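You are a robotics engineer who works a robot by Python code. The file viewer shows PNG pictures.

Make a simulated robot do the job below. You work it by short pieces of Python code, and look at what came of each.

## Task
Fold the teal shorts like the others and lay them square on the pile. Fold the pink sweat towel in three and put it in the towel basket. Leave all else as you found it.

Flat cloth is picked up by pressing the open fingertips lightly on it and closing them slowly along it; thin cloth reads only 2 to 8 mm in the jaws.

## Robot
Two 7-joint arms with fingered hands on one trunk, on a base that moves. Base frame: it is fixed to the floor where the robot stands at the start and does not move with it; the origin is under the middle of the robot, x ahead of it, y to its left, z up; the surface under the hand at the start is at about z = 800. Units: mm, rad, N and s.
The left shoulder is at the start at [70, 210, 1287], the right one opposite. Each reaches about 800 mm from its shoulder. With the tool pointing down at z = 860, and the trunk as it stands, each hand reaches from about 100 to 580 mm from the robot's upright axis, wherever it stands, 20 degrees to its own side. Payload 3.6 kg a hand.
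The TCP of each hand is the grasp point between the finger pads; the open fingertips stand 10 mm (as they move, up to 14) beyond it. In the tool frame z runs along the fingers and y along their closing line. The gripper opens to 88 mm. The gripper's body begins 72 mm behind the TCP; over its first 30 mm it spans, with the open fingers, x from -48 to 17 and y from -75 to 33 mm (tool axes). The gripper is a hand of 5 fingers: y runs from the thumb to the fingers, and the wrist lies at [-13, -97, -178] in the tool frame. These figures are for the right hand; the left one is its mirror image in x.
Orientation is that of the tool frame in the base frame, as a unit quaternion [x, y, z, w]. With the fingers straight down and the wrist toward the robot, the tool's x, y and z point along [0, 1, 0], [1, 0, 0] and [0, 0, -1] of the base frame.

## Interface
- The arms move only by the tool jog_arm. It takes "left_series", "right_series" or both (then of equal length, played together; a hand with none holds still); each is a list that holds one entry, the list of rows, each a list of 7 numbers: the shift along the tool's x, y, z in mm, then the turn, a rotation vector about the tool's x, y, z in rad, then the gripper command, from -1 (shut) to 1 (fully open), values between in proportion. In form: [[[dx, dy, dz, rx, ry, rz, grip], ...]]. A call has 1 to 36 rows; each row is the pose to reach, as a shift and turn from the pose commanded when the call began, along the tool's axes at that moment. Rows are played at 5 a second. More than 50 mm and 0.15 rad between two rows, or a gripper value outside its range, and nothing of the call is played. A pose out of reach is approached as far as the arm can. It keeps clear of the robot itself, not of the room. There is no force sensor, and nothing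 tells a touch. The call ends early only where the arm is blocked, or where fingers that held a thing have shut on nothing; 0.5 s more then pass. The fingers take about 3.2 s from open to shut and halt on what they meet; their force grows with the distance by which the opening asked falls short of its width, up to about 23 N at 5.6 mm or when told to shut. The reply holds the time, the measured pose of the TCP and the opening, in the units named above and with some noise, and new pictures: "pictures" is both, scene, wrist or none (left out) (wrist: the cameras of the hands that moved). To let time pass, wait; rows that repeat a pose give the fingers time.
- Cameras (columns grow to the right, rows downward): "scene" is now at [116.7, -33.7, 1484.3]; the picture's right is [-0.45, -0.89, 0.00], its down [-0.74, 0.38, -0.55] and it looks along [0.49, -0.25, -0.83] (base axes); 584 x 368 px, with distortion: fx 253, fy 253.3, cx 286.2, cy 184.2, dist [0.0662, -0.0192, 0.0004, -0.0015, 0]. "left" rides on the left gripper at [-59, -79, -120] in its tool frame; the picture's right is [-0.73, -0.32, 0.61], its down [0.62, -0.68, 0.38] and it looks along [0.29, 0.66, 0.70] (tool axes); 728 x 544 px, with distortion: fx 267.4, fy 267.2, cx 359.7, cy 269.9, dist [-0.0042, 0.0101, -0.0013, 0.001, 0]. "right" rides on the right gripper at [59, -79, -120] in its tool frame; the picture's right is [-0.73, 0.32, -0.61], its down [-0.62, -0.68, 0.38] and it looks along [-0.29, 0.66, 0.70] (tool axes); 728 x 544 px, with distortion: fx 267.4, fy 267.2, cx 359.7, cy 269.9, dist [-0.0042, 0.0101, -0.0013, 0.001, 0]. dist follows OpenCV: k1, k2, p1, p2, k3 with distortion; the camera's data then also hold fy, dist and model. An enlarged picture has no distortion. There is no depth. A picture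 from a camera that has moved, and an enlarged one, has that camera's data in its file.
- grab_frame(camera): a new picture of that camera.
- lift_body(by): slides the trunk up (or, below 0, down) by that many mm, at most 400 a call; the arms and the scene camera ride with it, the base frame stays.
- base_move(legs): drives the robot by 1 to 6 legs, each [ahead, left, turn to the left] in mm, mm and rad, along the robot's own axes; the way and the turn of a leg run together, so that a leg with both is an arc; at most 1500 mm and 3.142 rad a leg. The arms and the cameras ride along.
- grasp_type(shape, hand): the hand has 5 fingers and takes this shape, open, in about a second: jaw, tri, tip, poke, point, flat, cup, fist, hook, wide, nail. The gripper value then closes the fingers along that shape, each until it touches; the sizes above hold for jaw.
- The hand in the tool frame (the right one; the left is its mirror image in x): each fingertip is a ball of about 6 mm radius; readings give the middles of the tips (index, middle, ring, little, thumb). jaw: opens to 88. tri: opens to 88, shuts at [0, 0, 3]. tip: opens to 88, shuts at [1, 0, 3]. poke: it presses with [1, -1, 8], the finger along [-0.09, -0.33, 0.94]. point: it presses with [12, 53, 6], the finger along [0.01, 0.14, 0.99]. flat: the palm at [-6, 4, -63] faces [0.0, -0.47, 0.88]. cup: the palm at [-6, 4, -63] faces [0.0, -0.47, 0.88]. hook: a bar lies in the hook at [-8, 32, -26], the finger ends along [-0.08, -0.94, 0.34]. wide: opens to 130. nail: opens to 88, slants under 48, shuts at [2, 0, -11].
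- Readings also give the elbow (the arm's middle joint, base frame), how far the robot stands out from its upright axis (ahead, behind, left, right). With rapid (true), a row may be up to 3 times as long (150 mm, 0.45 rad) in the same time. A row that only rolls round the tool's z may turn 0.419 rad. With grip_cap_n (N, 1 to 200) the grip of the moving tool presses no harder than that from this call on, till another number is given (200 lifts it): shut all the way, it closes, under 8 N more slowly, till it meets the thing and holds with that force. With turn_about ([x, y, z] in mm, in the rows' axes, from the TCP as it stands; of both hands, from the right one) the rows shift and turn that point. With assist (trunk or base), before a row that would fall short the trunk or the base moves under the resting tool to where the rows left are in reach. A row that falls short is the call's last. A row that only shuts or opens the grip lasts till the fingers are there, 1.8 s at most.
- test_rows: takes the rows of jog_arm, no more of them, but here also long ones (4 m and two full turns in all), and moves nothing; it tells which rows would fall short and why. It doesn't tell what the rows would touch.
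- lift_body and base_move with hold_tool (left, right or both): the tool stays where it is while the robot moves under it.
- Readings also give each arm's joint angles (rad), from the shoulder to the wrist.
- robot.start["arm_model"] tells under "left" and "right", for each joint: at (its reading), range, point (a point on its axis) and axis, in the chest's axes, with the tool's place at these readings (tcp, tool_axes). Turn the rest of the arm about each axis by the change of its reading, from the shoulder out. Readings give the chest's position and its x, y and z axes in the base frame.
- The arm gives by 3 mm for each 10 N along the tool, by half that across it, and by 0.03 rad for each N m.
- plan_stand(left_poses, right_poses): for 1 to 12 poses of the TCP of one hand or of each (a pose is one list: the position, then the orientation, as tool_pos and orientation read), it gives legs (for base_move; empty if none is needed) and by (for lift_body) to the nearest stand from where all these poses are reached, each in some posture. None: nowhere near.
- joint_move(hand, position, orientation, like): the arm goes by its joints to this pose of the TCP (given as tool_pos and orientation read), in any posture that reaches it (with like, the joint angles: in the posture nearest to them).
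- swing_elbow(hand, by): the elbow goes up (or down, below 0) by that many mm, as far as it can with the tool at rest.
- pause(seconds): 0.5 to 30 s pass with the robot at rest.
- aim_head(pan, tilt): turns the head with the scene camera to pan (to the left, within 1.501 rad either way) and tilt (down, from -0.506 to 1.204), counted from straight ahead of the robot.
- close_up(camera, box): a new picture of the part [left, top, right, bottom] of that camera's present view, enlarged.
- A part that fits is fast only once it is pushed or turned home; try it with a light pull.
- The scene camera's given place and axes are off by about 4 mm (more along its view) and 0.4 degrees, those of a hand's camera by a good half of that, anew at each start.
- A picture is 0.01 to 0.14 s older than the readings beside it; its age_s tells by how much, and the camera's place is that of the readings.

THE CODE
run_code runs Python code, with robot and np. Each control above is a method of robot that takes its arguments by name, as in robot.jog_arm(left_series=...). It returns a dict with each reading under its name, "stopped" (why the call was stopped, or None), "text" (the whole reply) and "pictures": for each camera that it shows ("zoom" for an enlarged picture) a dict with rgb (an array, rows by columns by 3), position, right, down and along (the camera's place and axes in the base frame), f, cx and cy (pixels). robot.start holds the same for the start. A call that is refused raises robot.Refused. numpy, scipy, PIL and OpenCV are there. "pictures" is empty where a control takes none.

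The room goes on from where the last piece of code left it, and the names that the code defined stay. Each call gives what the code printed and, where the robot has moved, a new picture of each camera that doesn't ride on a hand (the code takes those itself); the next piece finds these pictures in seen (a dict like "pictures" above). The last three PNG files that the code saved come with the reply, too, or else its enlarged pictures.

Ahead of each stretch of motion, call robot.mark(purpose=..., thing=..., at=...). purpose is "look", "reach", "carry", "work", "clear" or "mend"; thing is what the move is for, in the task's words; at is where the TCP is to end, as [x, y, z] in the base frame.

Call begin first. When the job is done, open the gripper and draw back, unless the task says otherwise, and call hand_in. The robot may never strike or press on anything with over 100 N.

Request:
begin()

```text
The code runs in /workdir/runs/start0.
t: 0.0
left_tool_pos: [565.7, 53.7, 1044.0]
left_orientation: [0.707, 0.707, 0.0, -0.001]
left_width: 87.8
left_shape: jaw
left_fingertips: [[-5.2, 49.2, 1.6], [9.2, 50.3, 3.3], [23.4, 50.2, 0.5], [36.9, 48.0, -15.7], [0.5, -50.2, 1.0]]
left_joint angles: [1.621, 0.485, -1.834, 1.758, 0.904, -1.194, 1.478]
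left_elbow: [355.0, 328.0, 1294.0]
right_tool_pos: [346.0, -351.1, 1051.1]
right_orientation: [0.707, 0.707, 0.0, -0.001]
right_width: 87.8
right_shape: jaw
right_fingertips: [[4.8, 49.1, 2.4], [-9.5, 50.1, 2.2], [-23.1, 51.0, -0.2], [-35.7, 48.1, -15.7], [0.0, -49.9, 1.0]]
right_joint angles: [-0.557, 0.874, 0.634, 2.513, 0.904, -1.41, 0.415]
right_elbow: [-7.0, -457.0, 1119.0]
trunk travel left (down, up): [-823.0, 117.0]
robot x, y, heading: [-0.2, -5.2, 0.001]
stands out: [630.0, 270.0, 390.0, 530.0]
chest position: [2.6, -1.2, 1286.9]
chest axes: [[1.0, 0.0, -0.002], [0.0, 1.0, 0.0009], [0.002, -0.0009, 1.0]]
head pan, tilt: [-0.468, 0.983]
at 0 s; pictures: scene
```

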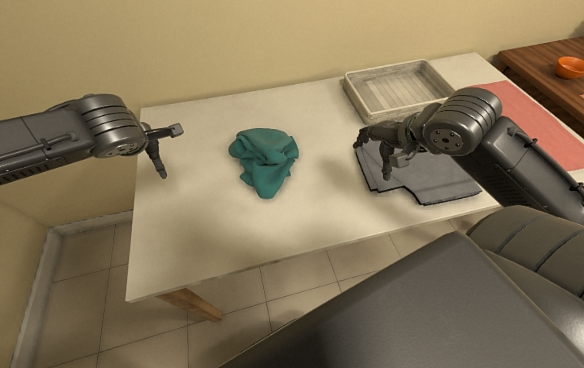

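```python
import numpy as np, cv2, json
from PIL import Image
print(robot.start.keys())
print(robot.start['arm_model'])
print({k:(v if k!='rgb' else v.shape) for k,v in robot.start['pictures']['scene'].items()})
def save(p,name,s=1):
    im=Image.fromarray(p['rgb'].astype(np.uint8))
    if s!=1: im=im.resize((int(im.width*s),int(im.height*s)),Image.LANCZOS)
    im.save(name)
r=robot.grab_frame(camera='left'); print(r['text']); L0=r['pictures']['left']; save(L0,'l0.png')
r=robot.grab_frame(camera='right'); R0=r['pictures']['right']; save(R0,'r0.png')
r=robot.grab_frame(camera='scene'); S0=r['pictures']['scene']; save(S0,'s0.png',2.5)
print({k:(v if k!='rgb' else v.shape) for k,v in L0.items()})
```

```text
dict_keys(['stopped', 'text', 't', 'left_tool_pos', 'left_orientation', 'left_width', 'left_shape', 'left_fingertips', 'left_joint angles', 'left_elbow', 'right_tool_pos', 'right_orientation', 'right_width', 'right_shape', 'right_fingertips', 'right_joint angles', 'right_elbow', 'trunk travel left (down, up)', 'robot x, y, heading', 'stands out', 'chest position', 'chest axes', 'head pan, tilt', 'pictures', 'arm_model'])
{'left': {'at': [1.62071, 0.48433, -1.83486, 1.75824, 0.90338, -1.19415, 1.47899], 'range': [[-1.15192, 2.96706], [-0.40143, 2.56563], [-2.56563, 2.56563], [0.03491, 2.51327], [-2.86234, 2.86234], [-1.41372, 1.41372], [-3.00197, 3.00197]], 'point': [[67.4, 143.6, 0.2], [67.4, 211.5, 0.1], [148.7, 254.4, 4.3], [351.9, 329.5, 7.2], [406.7, 251.8, -15.3], [464.1, 68.4, -63.0], [497.3, 68.3, -106.8]], 'axis': [[0.0, -1.0, 0.0009], [-0.0519, 0.0009, 0.9987], [-0.8838, -0.4657, -0.0455], [-0.0713, 0.23, -0.9706], [-0.2896, 0.9263, 0.2408], [-0.7938, -0.0919, -0.6012], [-0.6038, 0.001, 0.7971]], 'slides': [False, False, False, False, False, False, False], 'tcp':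 [561.4, 55.6, -240.5], 'tool_axes': [[0.0003, 1.0, -0.0009], [1.0, -0.0003, 0.0025], [0.0025, -0.0009, -1.0]]}, 'right': {'at': [-0.55676, 0.87493, 0.6339, 2.51345, 0.90408, -1.41075, 0.41504], 'range': [[-1.15192, 2.96706], [-0.40143, 2.56563], [-2.56563, 2.56563], [0.03491, 2.51327], [-2.86234, 2.86234], [-1.41372, 1.41372], [-3.00197, 3.00197]], 'point': [[67.4, -141.2, 0.4], [67.4, -209.1, 0.5], [36.3, -279.8, -49.6], [-9.3, -455.8, -167.6], [82.8, -440.7, -138.8], [244.4, -361.8, -55.9], [277.6, -361.8, -99.8]], 'axis': [[0.0, -1.0, 0.0009], [-0.8501, 0.0005, 0.5266], [-0.3376, -0.7681, -0.5442], [-0.1778, -0.5157, 0.8381], [0.8163, 0.3983, 0.4183], [0.3219, -0.915, 0.2432], [0.6036, 0.0004, -0.7973]], 'slides': [False, False, False, False, False, False, False], 'tcp': [341.7, -349.2, -233.5], 'tool_axes': [[-0.0004, 1.0, 0.0002], [1.0, 0.0004, 0.0023], [0.0023, 0.0002, -1.0]]}}
{'position': array([ 116.7,  -33.7, 1484.3]), 'right': array([-4.515e-01, -8.923e-01,  1.000e-04]), 'down': array([-0.7436,  0.3762, -0.5527]), 'along': array([ 0.4932, -0.2496, -0.8334]), 'f': 253.0, 'cx': 286.2, 'cy': 184.2, 'fy': 253.3, 'dist': array([ 0.0662, -0.0192,  0.0004, -0.0015,  0.    ]), 'model': 'radial', 'age_s': 0.02, 'rgb': (368, 584, 3)}
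taken
{'position': array([ 486.2,   -5.9, 1163.9]), 'right': array([-0.3234, -0.7259, -0.6071]), 'down': array([-0.6818,  0.6236, -0.3825]), 'along': array([ 0.6562,  0.2901, -0.6965]), 'f': 267.4, 'cx': 359.7, 'cy': 269.9, 'fy': 267.2, 'dist': array([-0.0042,  0.0101, -0.0013,  0.001 ,  0.    ]), 'model': 'radial', 'age_s': 0.019, 'rgb': (544, 728, 3)}
at 0 s; pictures: l0.png, r0.png, s0.png
```

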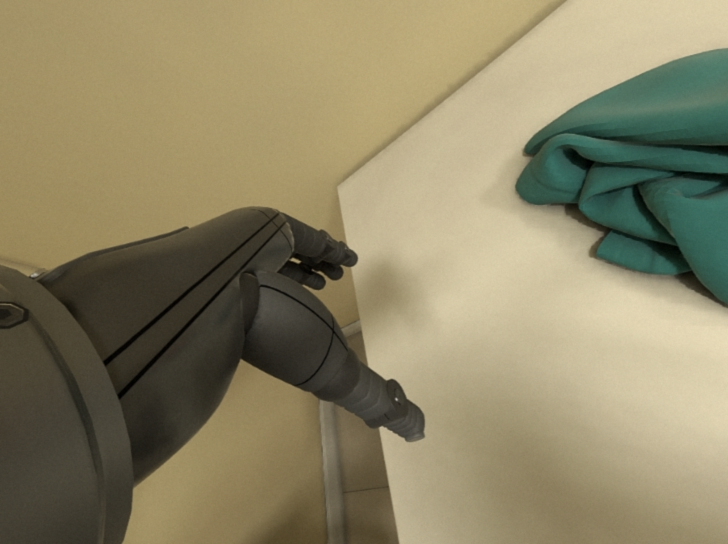

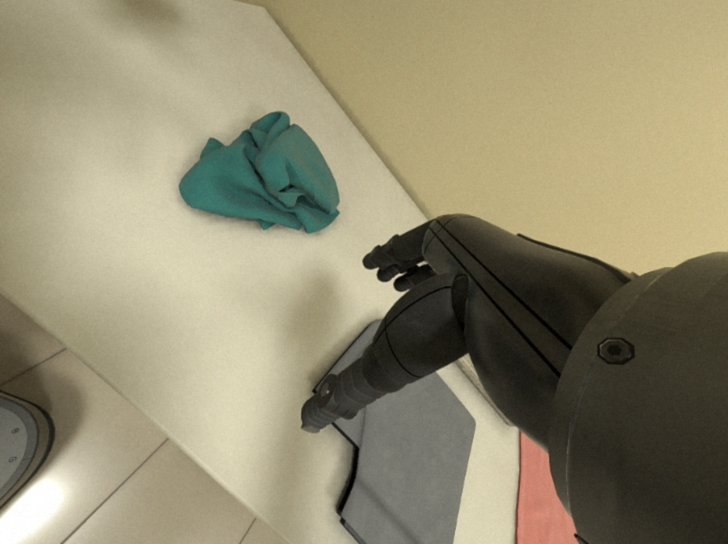

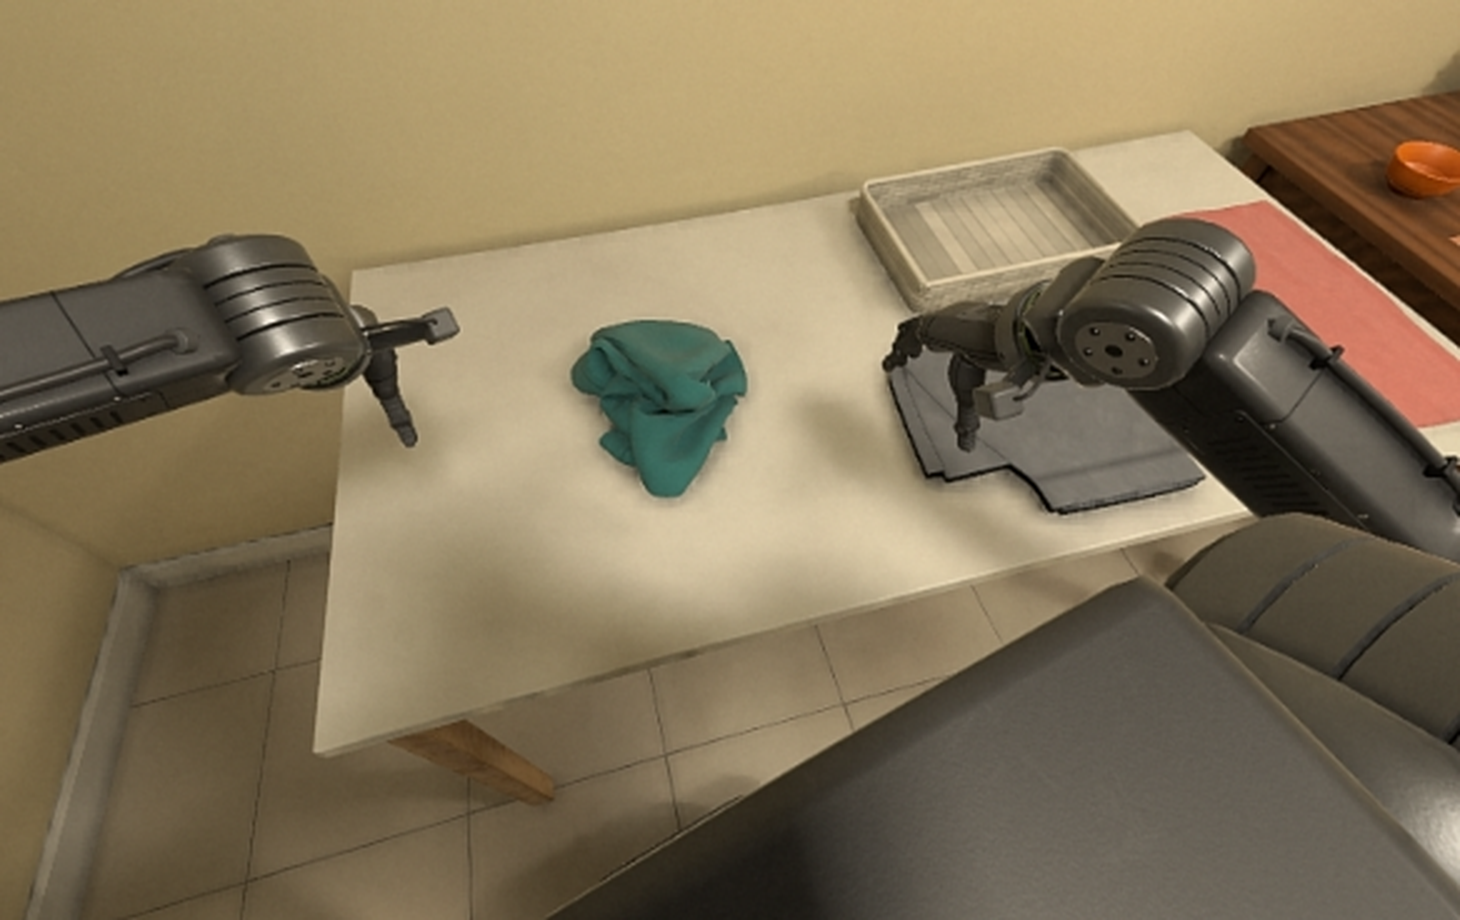

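```python
from scipy.spatial.transform import Rotation as Rot, Slerp
from PIL import ImageDraw
def K_of(p):
    return np.array([[p['f'],0,p['cx']],[0,p.get('fy',p['f']),p['cy']],[0,0,1.]]), np.array(p.get('dist',np.zeros(5)),float)
def Rc(p):
    M=np.array([p['right'],p['down'],p['along']],float)
    U,_,Vt=np.linalg.svd(M); return U@Vt
def ray(p,uv):
    K,d=K_of(p); uv=np.array(uv,float).reshape(-1,1,2)
    n=cv2.undistortPointsIter(uv,K,d,None,None,(3,50,1e-9)).reshape(-1,2)
    v=np.c_[n,np.ones(len(n))]@Rc(p)
    return v/np.linalg.norm(v,axis=1,keepdims=True)
def bp(p,uv,z=800):
    v=ray(p,uv); o=np.array(p['position'],float)
    return (o+v*((z-o[2])/v[:,2:3])).squeeze()
def proj(p,P):
    P=np.array(P,float).reshape(-1,3); c=(P-p['position'])@Rc(p).T
    K,d=K_of(p); x=c[:,0]/c[:,2]; y=c[:,1]/c[:,2]; r2=x*x+y*y
    k=1+d[0]*r2+d[1]*r2*r2+d[4]*r2**3
    xd=x*k+2*d[2]*x*y+d[3]*(r2+2*x*x); yd=y*k+d[2]*(r2+2*y*y)+2*d[3]*x*y
    uv=np.c_[xd*K[0,0]+K[0,2],yd*K[1,1]+K[1,2]]
    uv[(c[:,2]<=0)|(r2>3.4)]=-1e4
    return uv
def tri(obs):
    A=np.zeros((3,3));b=np.zeros(3);L=[]
    for p,uv in obs:
        v=ray(p,uv)[0];M=np.eye(3)-np.outer(v,v);A+=M;b+=M@p['position'];L.append((M,p['position']))
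    X=np.linalg.solve(A,b)
    return X.round(1),[round(float(np.linalg.norm(M@(X-o))),1) for M,o in L]
def ortho(p,xr,yr,z=800,s=1.0,name=None,grid=50,marks=()):
    # picture up = +x, picture left = +y
    W=int((yr[1]-yr[0])*s);H=int((xr[1]-xr[0])*s)
    yy,xx=np.meshgrid(yr[1]-np.arange(W)/s,xr[1]-np.arange(H)/s)
    uv=proj(p,np.c_[xx.ravel(),yy.ravel(),np.full(xx.size,z)]).astype(np.float32)
    im=cv2.remap(p['rgb'].astype(np.uint8),uv[:,0].reshape(H,W),uv[:,1].reshape(H,W),cv2.INTER_CUBIC)
    raw=im.copy()
    if grid:
        ov=im.copy()
        for x in np.arange(np.ceil(xr[0]/grid)*grid,xr[1],grid):
            r=int((xr[1]-x)*s);cv2.line(ov,(0,r),(W,r),(0,0,255),1)
        for y in np.arange(np.ceil(yr[0]/grid)*grid,yr[1],grid):
            c=int((yr[1]-y)*s);cv2.line(ov,(c,0),(c,H),(0,0,255),1)
        im=cv2.addWeighted(ov,0.22,im,0.78,0)
        for x in np.arange(np.ceil(xr[0]/grid)*grid,xr[1],grid):
            cv2.putText(im,str(int(x)),(2,int((xr[1]-x)*s)+4),0,0.42,(255,0,0),1)
        for y in np.arange(np.ceil(yr[0]/grid)*grid,yr[1],grid):
            cv2.putText(im,str(int(y)),(int((yr[1]-y)*s)-16,12),0,0.4,(255,0,0),1)
    for m in marks:
        cv2.circle(im,(int((yr[1]-m[1])*s),int((xr[1]-m[0])*s)),4,(255,255,0),1)
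    if name: Image.fromarray(im).save(name)
    return raw
ortho(S0,(-100,950),(-1250,300),s=0.95,name='o.png')
z=robot.close_up(camera='scene',box=[215,112,315,212]);Z0=z['pictures']['zoom'];save(Z0,'z0.png')
print({k:(v if k!='rgb' else v.shape) for k,v in Z0.items()})
z=robot.close_up(camera='scene',box=[340,110,500,220]);Z1=z['pictures']['zoom'];save(Z1,'z1.png')
```

```text
{'position': array([ 116.7,  -33.7, 1484.3]), 'right': array([-4.515e-01, -8.923e-01,  1.000e-04]), 'down': array([-0.7436,  0.3762, -0.5527]), 'along': array([ 0.4932, -0.2496, -0.8334]), 'f': 946.5, 'cx': 370.4, 'cy': 268.4, 'age_s': 0.02, 'rgb': (372, 584, 3)}
at 0 s; pictures: o.png, z0.png, z1.png
```

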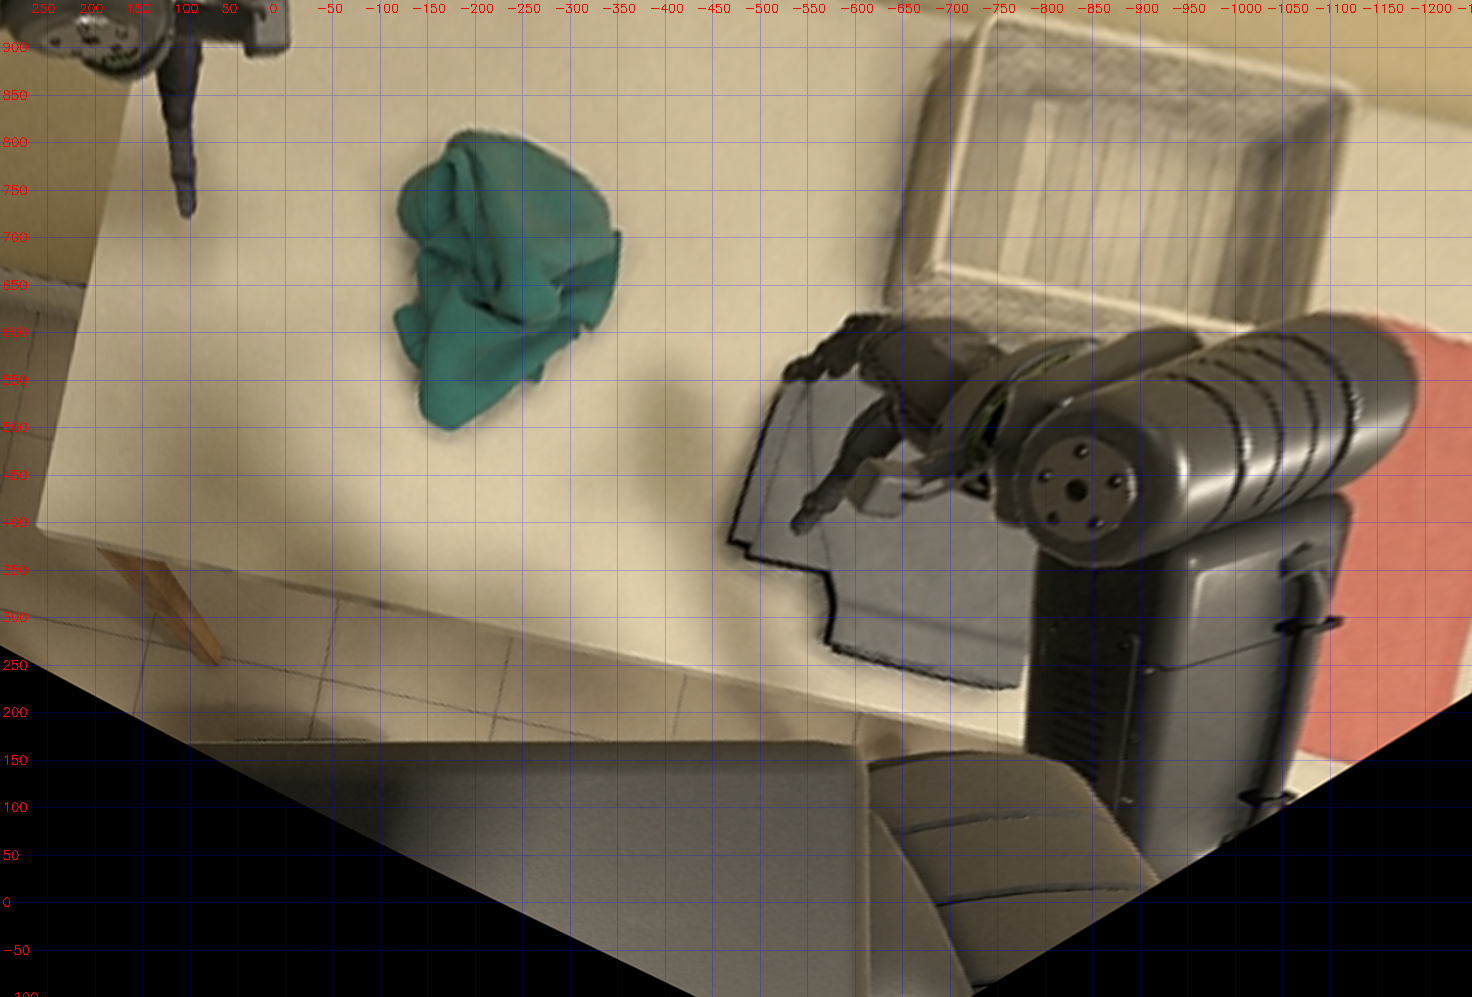

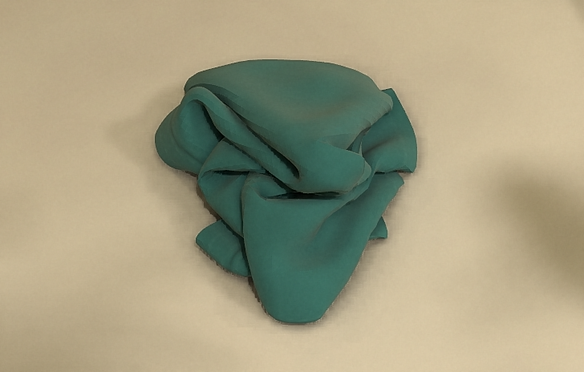

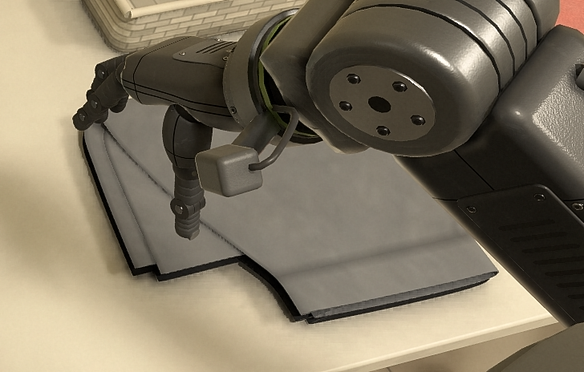

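```python
def zoom(cam,box,name=None,s=1):
    p=robot.close_up(camera=cam,box=[int(b) for b in box])['pictures']['zoom']
    if name: save(p,name,s)
    return p
Z2=zoom('right',[160,90,360,250],'z2.png',1.6)
Z3=zoom('left',[490,30,728,320],'z3.png',1.6)
Z4=zoom('right',[280,300,600,544],'z4.png',1.6)
```

```text
at 0 s; pictures: z2.png, z3.png, z4.png
```

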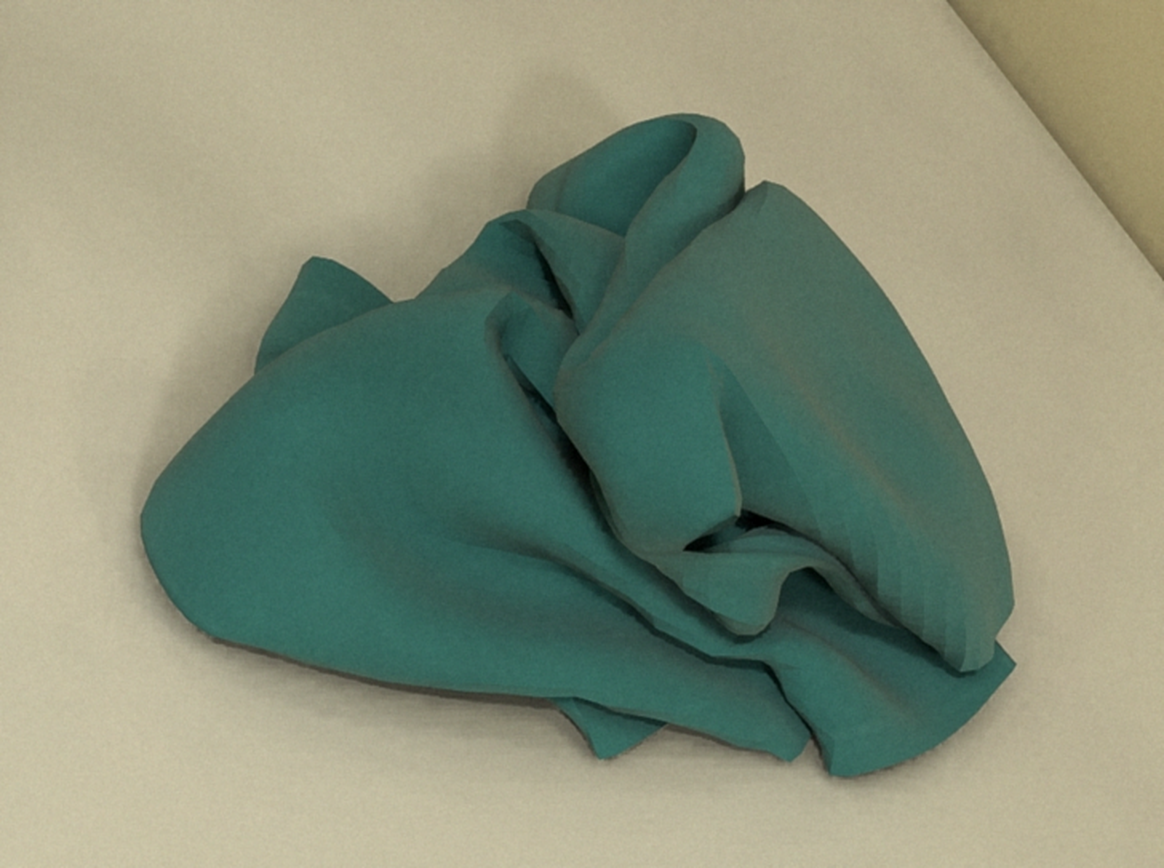

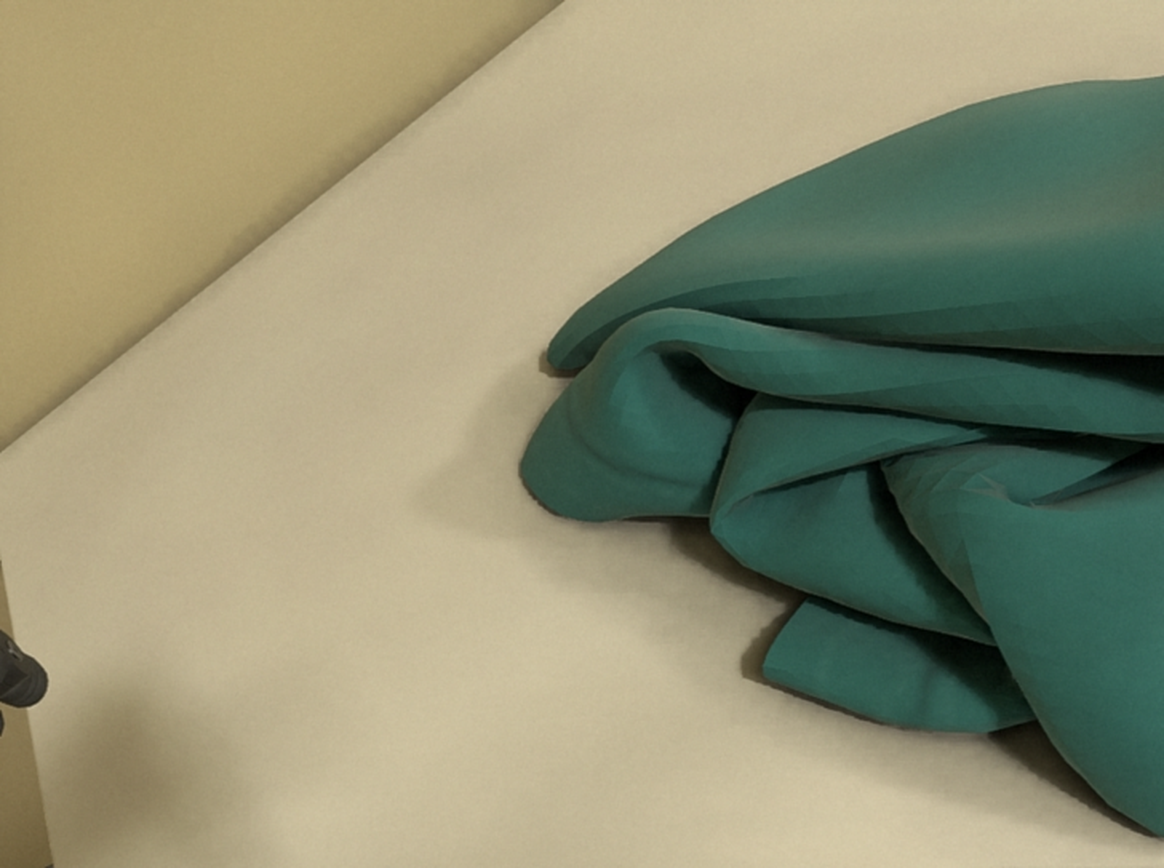

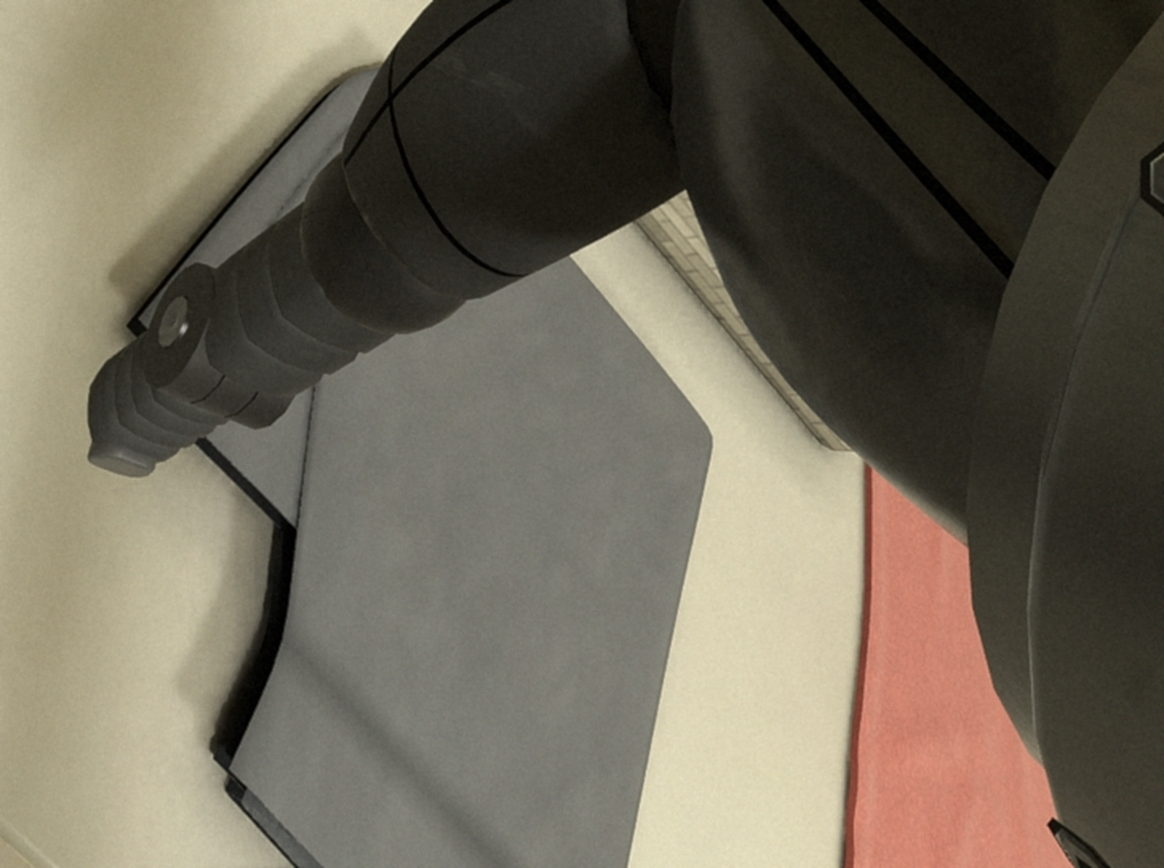

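```python
ortho(R0,(150,700),(-1000,-400),z=815,s=1.6,name='o1.png')
ortho(Z1,(150,700),(-1000,-400),z=815,s=1.6,name='o2.png')
Z5=zoom('scene',[350,135,440,212],'z5.png',2.2)
```

```text
at 0 s; pictures: o1.png, o2.png, z5.png
```

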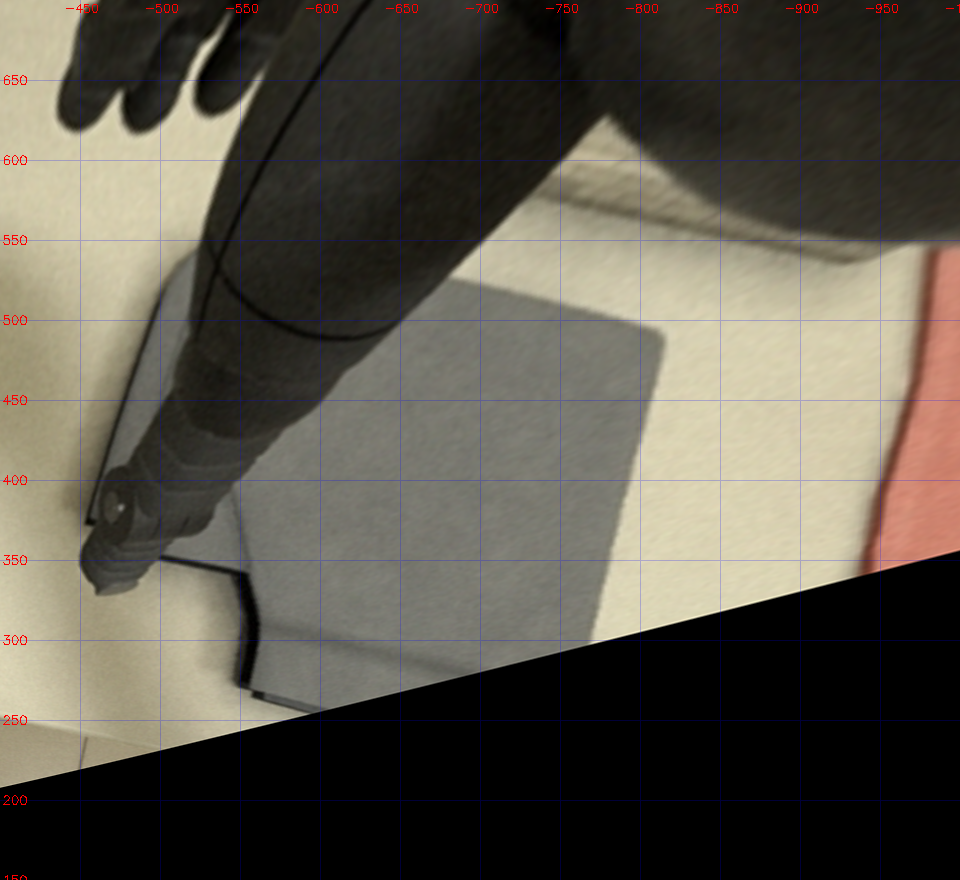

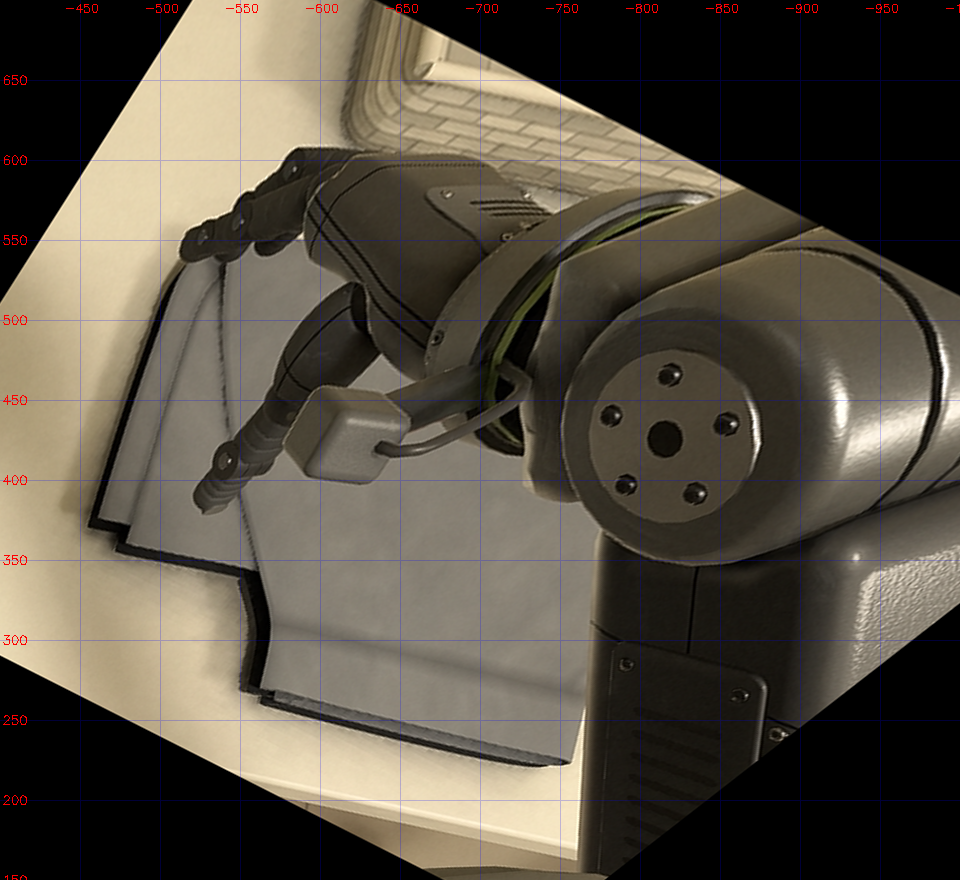

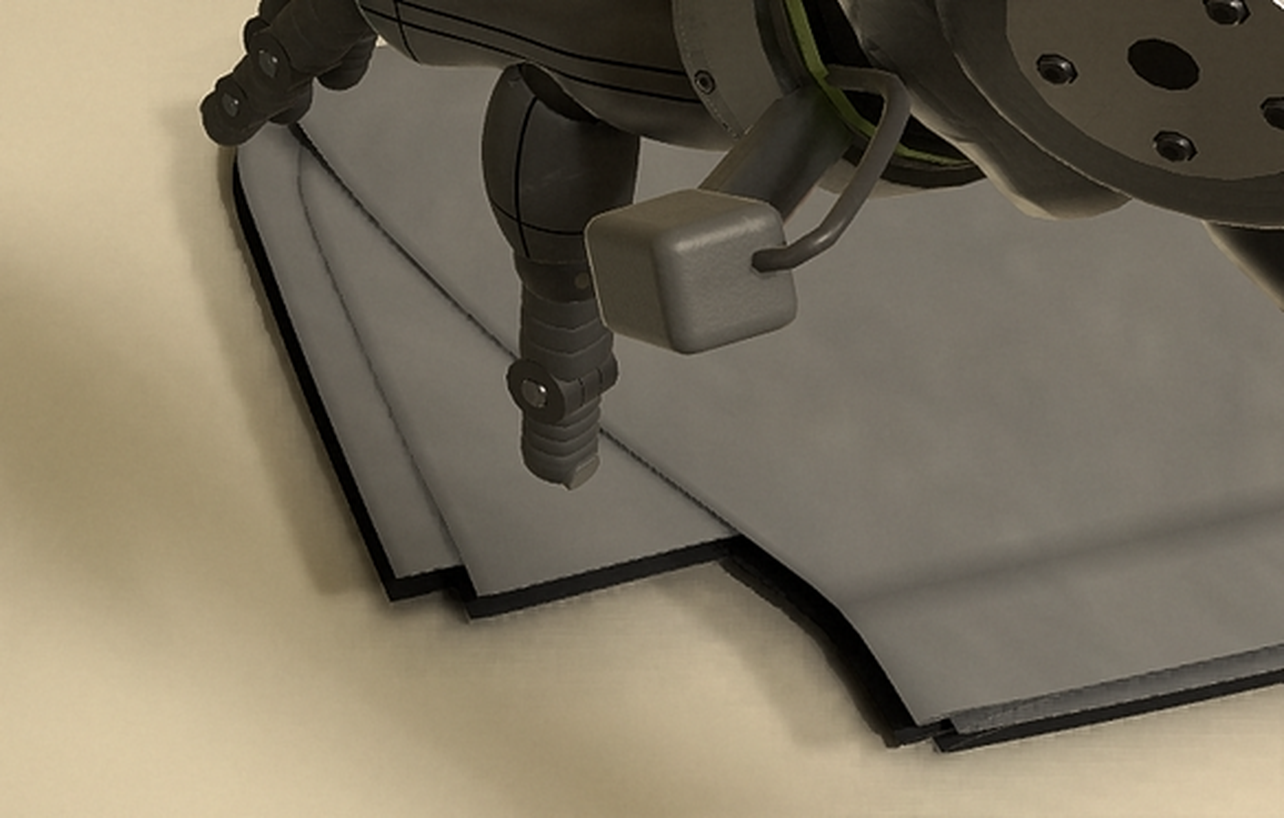

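```python
def zs(p,uv,s): return (p,(np.array(uv)+0.5)/s-0.5)
# table corners
for nm,uv in dict(FL=(315,751),BL=(352,271),BR=(1187,130),F2=(1250,517),F3=(700,646)).items():
    print(nm,bp(*zs(S0,uv,2.5)).round(0))
print('BL',tri([zs(S0,(352,271),2.5),(L0,(338,187)),(R0,(265,8))]))
print('A',tri([zs(Z3,(764,672),1.6),zs(Z2,(314,258),1.6),(Z0,(195,240))]))
print('B',tri([zs(Z2,(603,758),1.6),(Z0,(387,237))]))
print('C',tri([zs(Z2,(835,776),1.6),(Z0,(415,171))]))
print('D',tri([zs(Z2,(1015,663),1.6),(Z0,(391,88))]))
print('E',tri([zs(Z2,(792,761),1.6),(Z0,(403,181))]))
print('pile hem corner',tri([zs(Z4,(130,325),1.6),zs(Z5,(390,598),2.2)]))
print('pile waist corner',tri([zs(Z4,(230,768),1.6),zs(Z5,(918,726),2.2)]))
ZA=zoom('left',[560,190,728,300],'z1.png',1.6)
ZB=zoom('right',[235,170,350,245],'z2.png',1.6)
ZC=zoom('scene',[222,122,308,202],'z3.png',2.2)
```

```text
FL [397. 261. 800.]
BL [1100.  110.  800.]
BR [  788. -1368.   800.]
F2 [ 164. -770.  800.]
F3 [ 316. -115.  800.]
BL (array([1107. ,  106.8,  796. ]), [4.2, 4.4, 0.3])
A (array([ 604.1, -114.1,  819.6]), [1.7, 1.9, 2.6])
B (array([ 540.4, -264.5,  807.1]), [0.0, 0.0])
C (array([ 592.1, -320.1,  810.1]), [0.7, 0.7])
D (array([ 692.3, -347.2,  812.5]), [1.1, 1.1])
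E (array([ 590.3, -306.9,  804.5]), [0.9, 0.9])
pile hem corner (array([ 372.2, -453.9,  816.2]), [0.8, 0.8])
pile waist corner (array([ 269.7, -558.1,  816.5]), [2.2, 2.2])
at 0 s; pictures: z1.png, z2.png, z3.png
```

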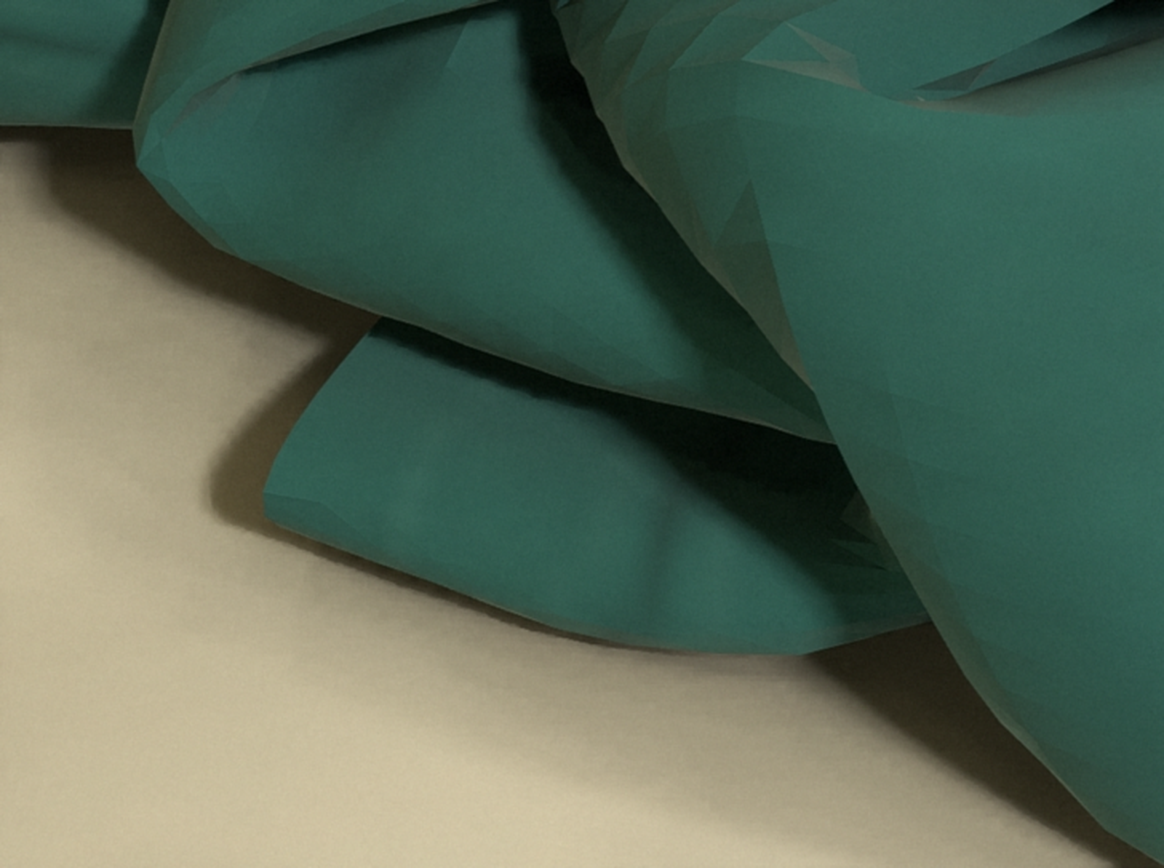

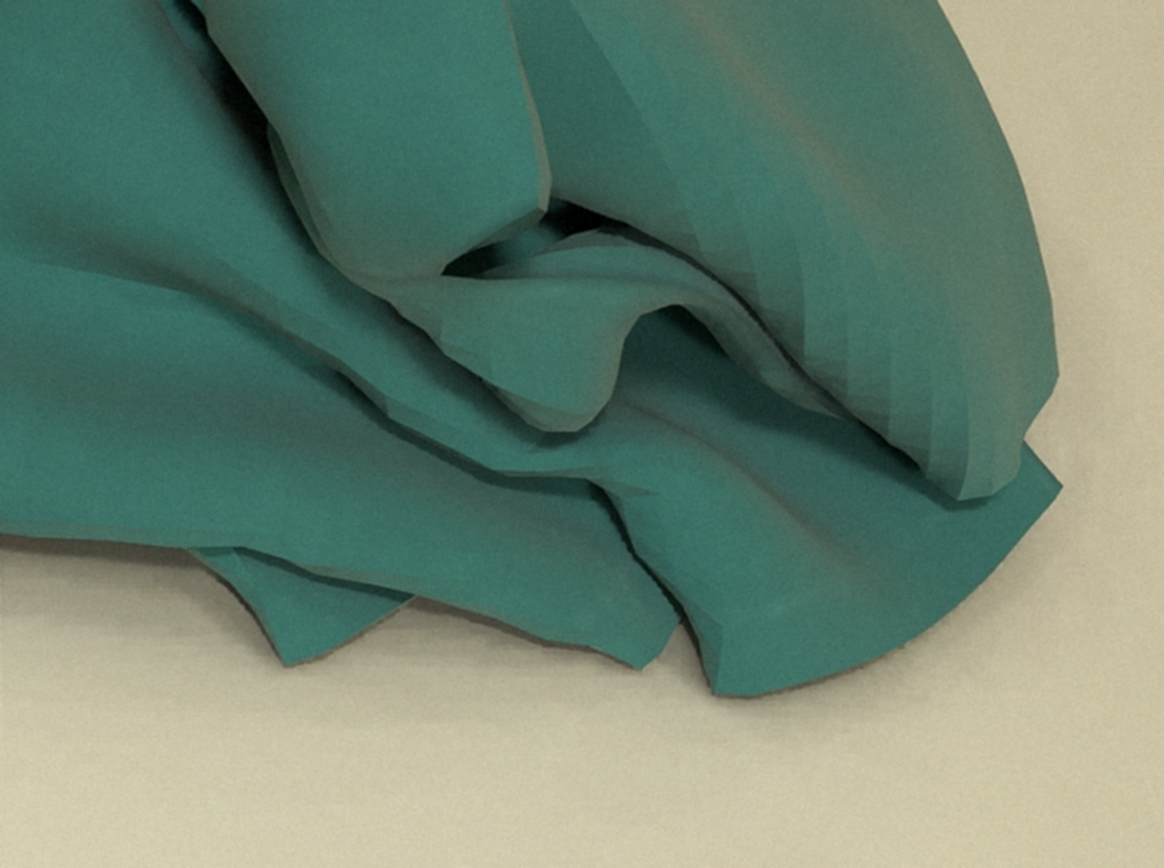

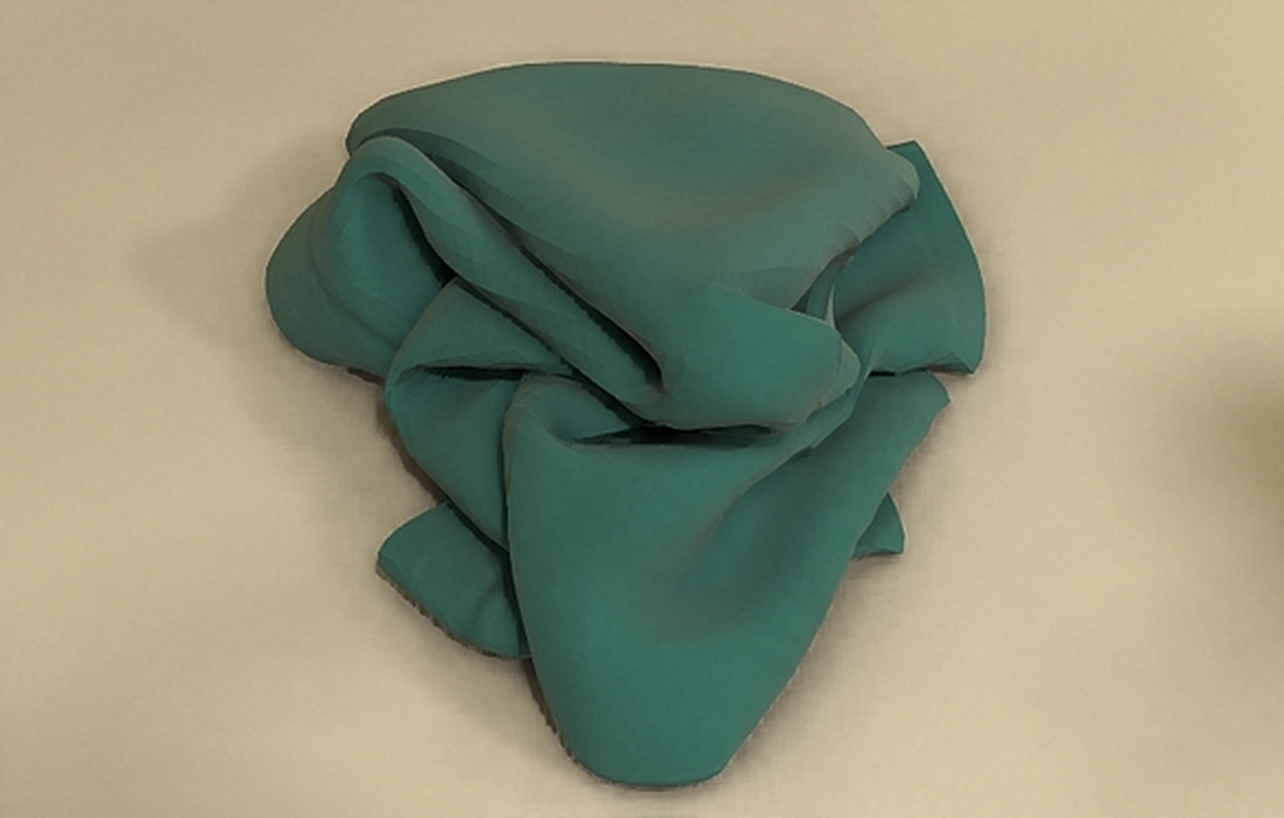

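```python
from scipy.optimize import least_squares
TH=np.radians(-12.3)
RT=Rot.from_euler('z',TH).as_matrix()
def T2B(p): return np.array(p,float)@RT.T
def B2T(p): return np.array(p,float)@RT
AM=robot.start['arm_model']
def rodr(a,t):
    K=np.array([[0,-a[2],a[1]],[a[2],0,-a[0]],[-a[1],a[0],0]]);return np.eye(3)+np.sin(t)*K+(1-np.cos(t))*K@K
MOD={}
for h in AM:
    m=AM[h];ax=np.array(m['axis']);ax/=np.linalg.norm(ax,axis=1,keepdims=True)
    MOD[h]=dict(at=np.array(m['at']),rng=np.array(m['range']),pt=np.array(m['point']),ax=ax,tcp=np.array(m['tcp']),R=np.array(m['tool_axes']).T)
def fk(h,q,full=False):
    m=MOD[h];R=np.eye(3);t=np.zeros(3);pts=[];axs=[]
    for i in range(7):
        pts.append(R@m['pt'][i]+t);axs.append(R@m['ax'][i])
        Ri=rodr(m['ax'][i],q[i]-m['at'][i]);ti=m['pt'][i]-Ri@m['pt'][i]
        t=R@ti+t;R=R@Ri
    if full: return R@m['tcp']+t,R@m['R'],np.array(pts),np.array(axs)
    return R@m['tcp']+t,R@m['R']
def ik(h,p,R,q0,it=60):
    m=MOD[h];q=np.array(q0,float);lo=m['rng'][:,0]+0.02;hi=m['rng'][:,1]-0.02
    for k in range(it):
        P,Q,pts,axs=fk(h,q,True)
        e=np.r_[(p-P)/200,Rot.from_matrix(R@Q.T).as_rotvec()]
        if np.linalg.norm(e)<2e-3: break
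        J=np.r_[np.cross(axs,P-pts).T/200,axs.T]
        free=np.ones(7,bool)
        for _ in range(3):
            Jf=J*free;dq=Jf.T@np.linalg.solve(Jf@Jf.T+0.003*np.eye(6),e)
            bad=((q<=lo+1e-6)&(dq<0))|((q>=hi-1e-6)&(dq>0))
            if not (bad&free).any(): break
            free&=~bad
        n=np.abs(dq).max()
        if n>0.3:dq*=0.3/n
        q=np.clip(q+dq,lo,hi)
    P,Q=fk(h,q)
    return q,np.linalg.norm(p-P),np.linalg.norm(Rot.from_matrix(R@Q.T).as_rotvec())
R0d=np.array([[0,1,0],[1,0,0],[0,0,-1.]]).T
def ori(yaw=0,pitch=0,roll=0):
    # degrees; yaw about up (to the left), pitch: fingers swing forward (away from wrist side), roll: fingers swing to the left
    return (Rot.from_euler('z',yaw,degrees=True)*Rot.from_euler('x',roll,degrees=True)*Rot.from_euler('y',-pitch,degrees=True)).as_matrix()@R0d
print(ori(0,30)[:,2],ori(0,0,30)[:,2])
for h in MOD:
    m=MOD[h];print(h,np.linalg.norm(m['pt'][3]-m['pt'][1]),np.linalg.norm(m['pt'][5]-m['pt'][3]))
print('base front',bp(R0,(52,430),250),bp(R0,(52,430),100),bp(R0,(0,395),250),bp(R0,(0,510),250))
q0=MOD['right']['at']
for cz in (1287,1130):
  for pitch in (0,30):
    print('chest',cz,'pitch',pitch)
    for x in range(800,150,-100):
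        s=''
        for y in range(400,-600,-100):
            best=''
            for yaw in (-45,0,45,90):
                ok=False
                for qs in (q0,MOD['left']['at']*np.array([1,1,-1,1,1,1,1])*0+np.array([0.6,0.5,0.8,1.6,0.5,-0.8,0])):
                    q,ep,er=ik('right',np.array([x,y,805-cz]),ori(yaw,pitch),qs,40)
                    if ep<2 and er<0.02: ok=True;break
                best+='#' if ok else '.'
            s+=best+' '
        print(x,s)
```

```text
[ 0.5        0.        -0.8660254] [ 0.         0.5       -0.8660254]
left 308.08222928302763 292.72869691917805
right 308.2229550179545 292.70562003487396
base front [ 201.96151417 -197.25669554  250.        ] [ 191.32930233 -181.74194649  100.        ] [222.07953687 -82.81264485 250.        ] [  88.80833843 -236.05048231  250.        ]
chest 1287 pitch 0
800 .... .... .... .... .... .... .... .... .... .... 
700 .... .... .... .... .... .... .... .... .... .... 
600 .... .... .... .... .##. ###. ###. ###. ##.. #... 
500 .... .... ..#. .### #### #### #### #### ###. ##.. 
400 .... .... .### .### #### #### #### #### #### #### 
300 .... ...# .### .### #### #### #### #### #### #### 
200 .... ..## .### .### #### #### #### #### #### #### 
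chest 1287 pitch 30
800 .... .... .... .... .... .... .... .... .... .... 
700 .... .... .... .... .... .#.. .#.. .... .... .... 
600 .... .... .... .##. .##. ###. ###. ##.. ##.. ##.. 
500 .... .... ..#. .### .### #### ###. ###. ###. ##.. 
400 .... ..#. .### .### #### #### #### #### ###. ##.. 
300 .... ..## .### .### #### #### #### #### ###. ###. 
200 .... ..## .### .### #### #### #### #### #### ###. 
chest 1130 pitch 0
800 .... .... .... .... .... .... .... .... .... .... 
700 .... .... .... .... .#.. ###. ###. ##.. ##.. .... 
600 .... .... ..#. .### #### #### #### #### ###. ##.. 
500 .... .... .### #### #### #### #### #### #### ###. 
400 .... ..## .### .### #### #### #### #### #### #### 
300 .... ..## ..## .### .### ...# ...# ..## #### #### 
200 .... ...# ..## .### .#.. .... .... ...# .##. ###. 
chest 1130 pitch 30
800 .... .... .... .... .... .... .#.. .... .... .... 
700 .... .... .... .##. .##. ###. ###. ##.. ##.. ##.. 
600 .... .... .##. .### .### #### ###. ###. ###. ##.. 
500 .... ..#. .### .### .### #### #### #### ###. ###. 
400 .... ..## .### .### .### #### #### #### ###. ###. 
300 .... ..## .### .### .### #### #.## #### #### ###. 
200 .... ..## .### .### ##.# ##.# #.## .### .##. ###.
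at 0 s; pictures: none, as the robot has not moved
```

```python
from scipy.interpolate import PchipInterpolator, CubicSpline
ST={'r':robot.start}
CMD={}
def meas(h,r=None):
    r=r or ST['r'];return np.array(r[h+'_tool_pos'],float),Rot.from_quat(r[h+'_orientation']).as_matrix()
def sync(r,hands=('left','right')):
    ST['r']=r
    for h in hands:
        p,R=meas(h,r);CMD[h]=[p,R,CMD[h][2] if h in CMD else 1.0]
sync(robot.start)
def ypr(R):
    e=Rot.from_matrix(RT.T@R@R0d.T).as_euler('ZXY',degrees=True);return np.array([e[0],-e[2],e[1]])
def status(r=None):
    r=r or ST['r']
    b=r['robot x, y, heading']
    print('t',r['t'],'stopped',r['stopped'],'base T',B2T([b[0],b[1],0])[:2].round(0),'hd',round(np.degrees(b[2]-TH),1),'chest z',r['chest position'][2])
    for h in ('left','right'):
        p,R=meas(h,r)
        print(' ',h,'T',B2T(p).round(1),'cmd',B2T(CMD[h][0]).round(1),'ypr',ypr(R).round(1),'w',r[h+'_width'],'elbow',B2T(r[h+'_elbow']).round(0),'q',np.round(r[h+'_joint angles'],2))
def oriT(yaw=0,pitch=0,roll=0): return RT@ori(yaw,pitch,roll)
def gw(w): return float(np.clip(w/44-1,-1,1))
def orthoT(p,ur,vr,z=800,s=1.0,name=None,grid=50,marks=()):
    q=dict(p)
    for k in ('position','right','down','along'): q[k]=B2T(p[k])
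    return ortho(q,ur,vr,z,s,name,grid,marks)
def bpT(p,uv,z=800): return B2T(bp(p,uv,z))
def triT(obs):
    X,e=tri(obs);return B2T(X).round(1),e
def frame(cam,name=None,s=1):
    p=robot.grab_frame(camera=cam)['pictures'][cam]
    if name: save(p,name,s)
    return p
robot.mark(purpose='reach',thing='teal shorts',at=[604,-120,900])
r=robot.base_move(legs=[[120,-5,-0.216]]);sync(r);status()
r=robot.aim_head(pan=-0.15,tilt=0.95);sync(r)
S1=r['pictures']['scene'];save(S1,'s.png',2.2)
L1=frame('left','l.png');R1=frame('right','r.png')
```

```text
t 2.1 stopped None base T [120.   4.] hd -0.3 chest z 1286.9
  left T [ 683.9   59.8 1044.7] cmd [ 683.9   59.8 1044.7] ypr [-0.2 -0.1  0.1] w 87.8 elbow [ 475.  335. 1294.] q [ 1.62  0.48 -1.83  1.76  0.91 -1.2   1.48]
  right T [ 462.9 -344.3 1051.3] cmd [ 462.9 -344.3 1051.3] ypr [-0.  -0.1  0.2] w 87.8 elbow [ 110. -450. 1119.] q [-0.56  0.88  0.63  2.51  0.91 -1.41  0.42]
at 3 s; pictures: scene, s.png, l.png, r.png
```

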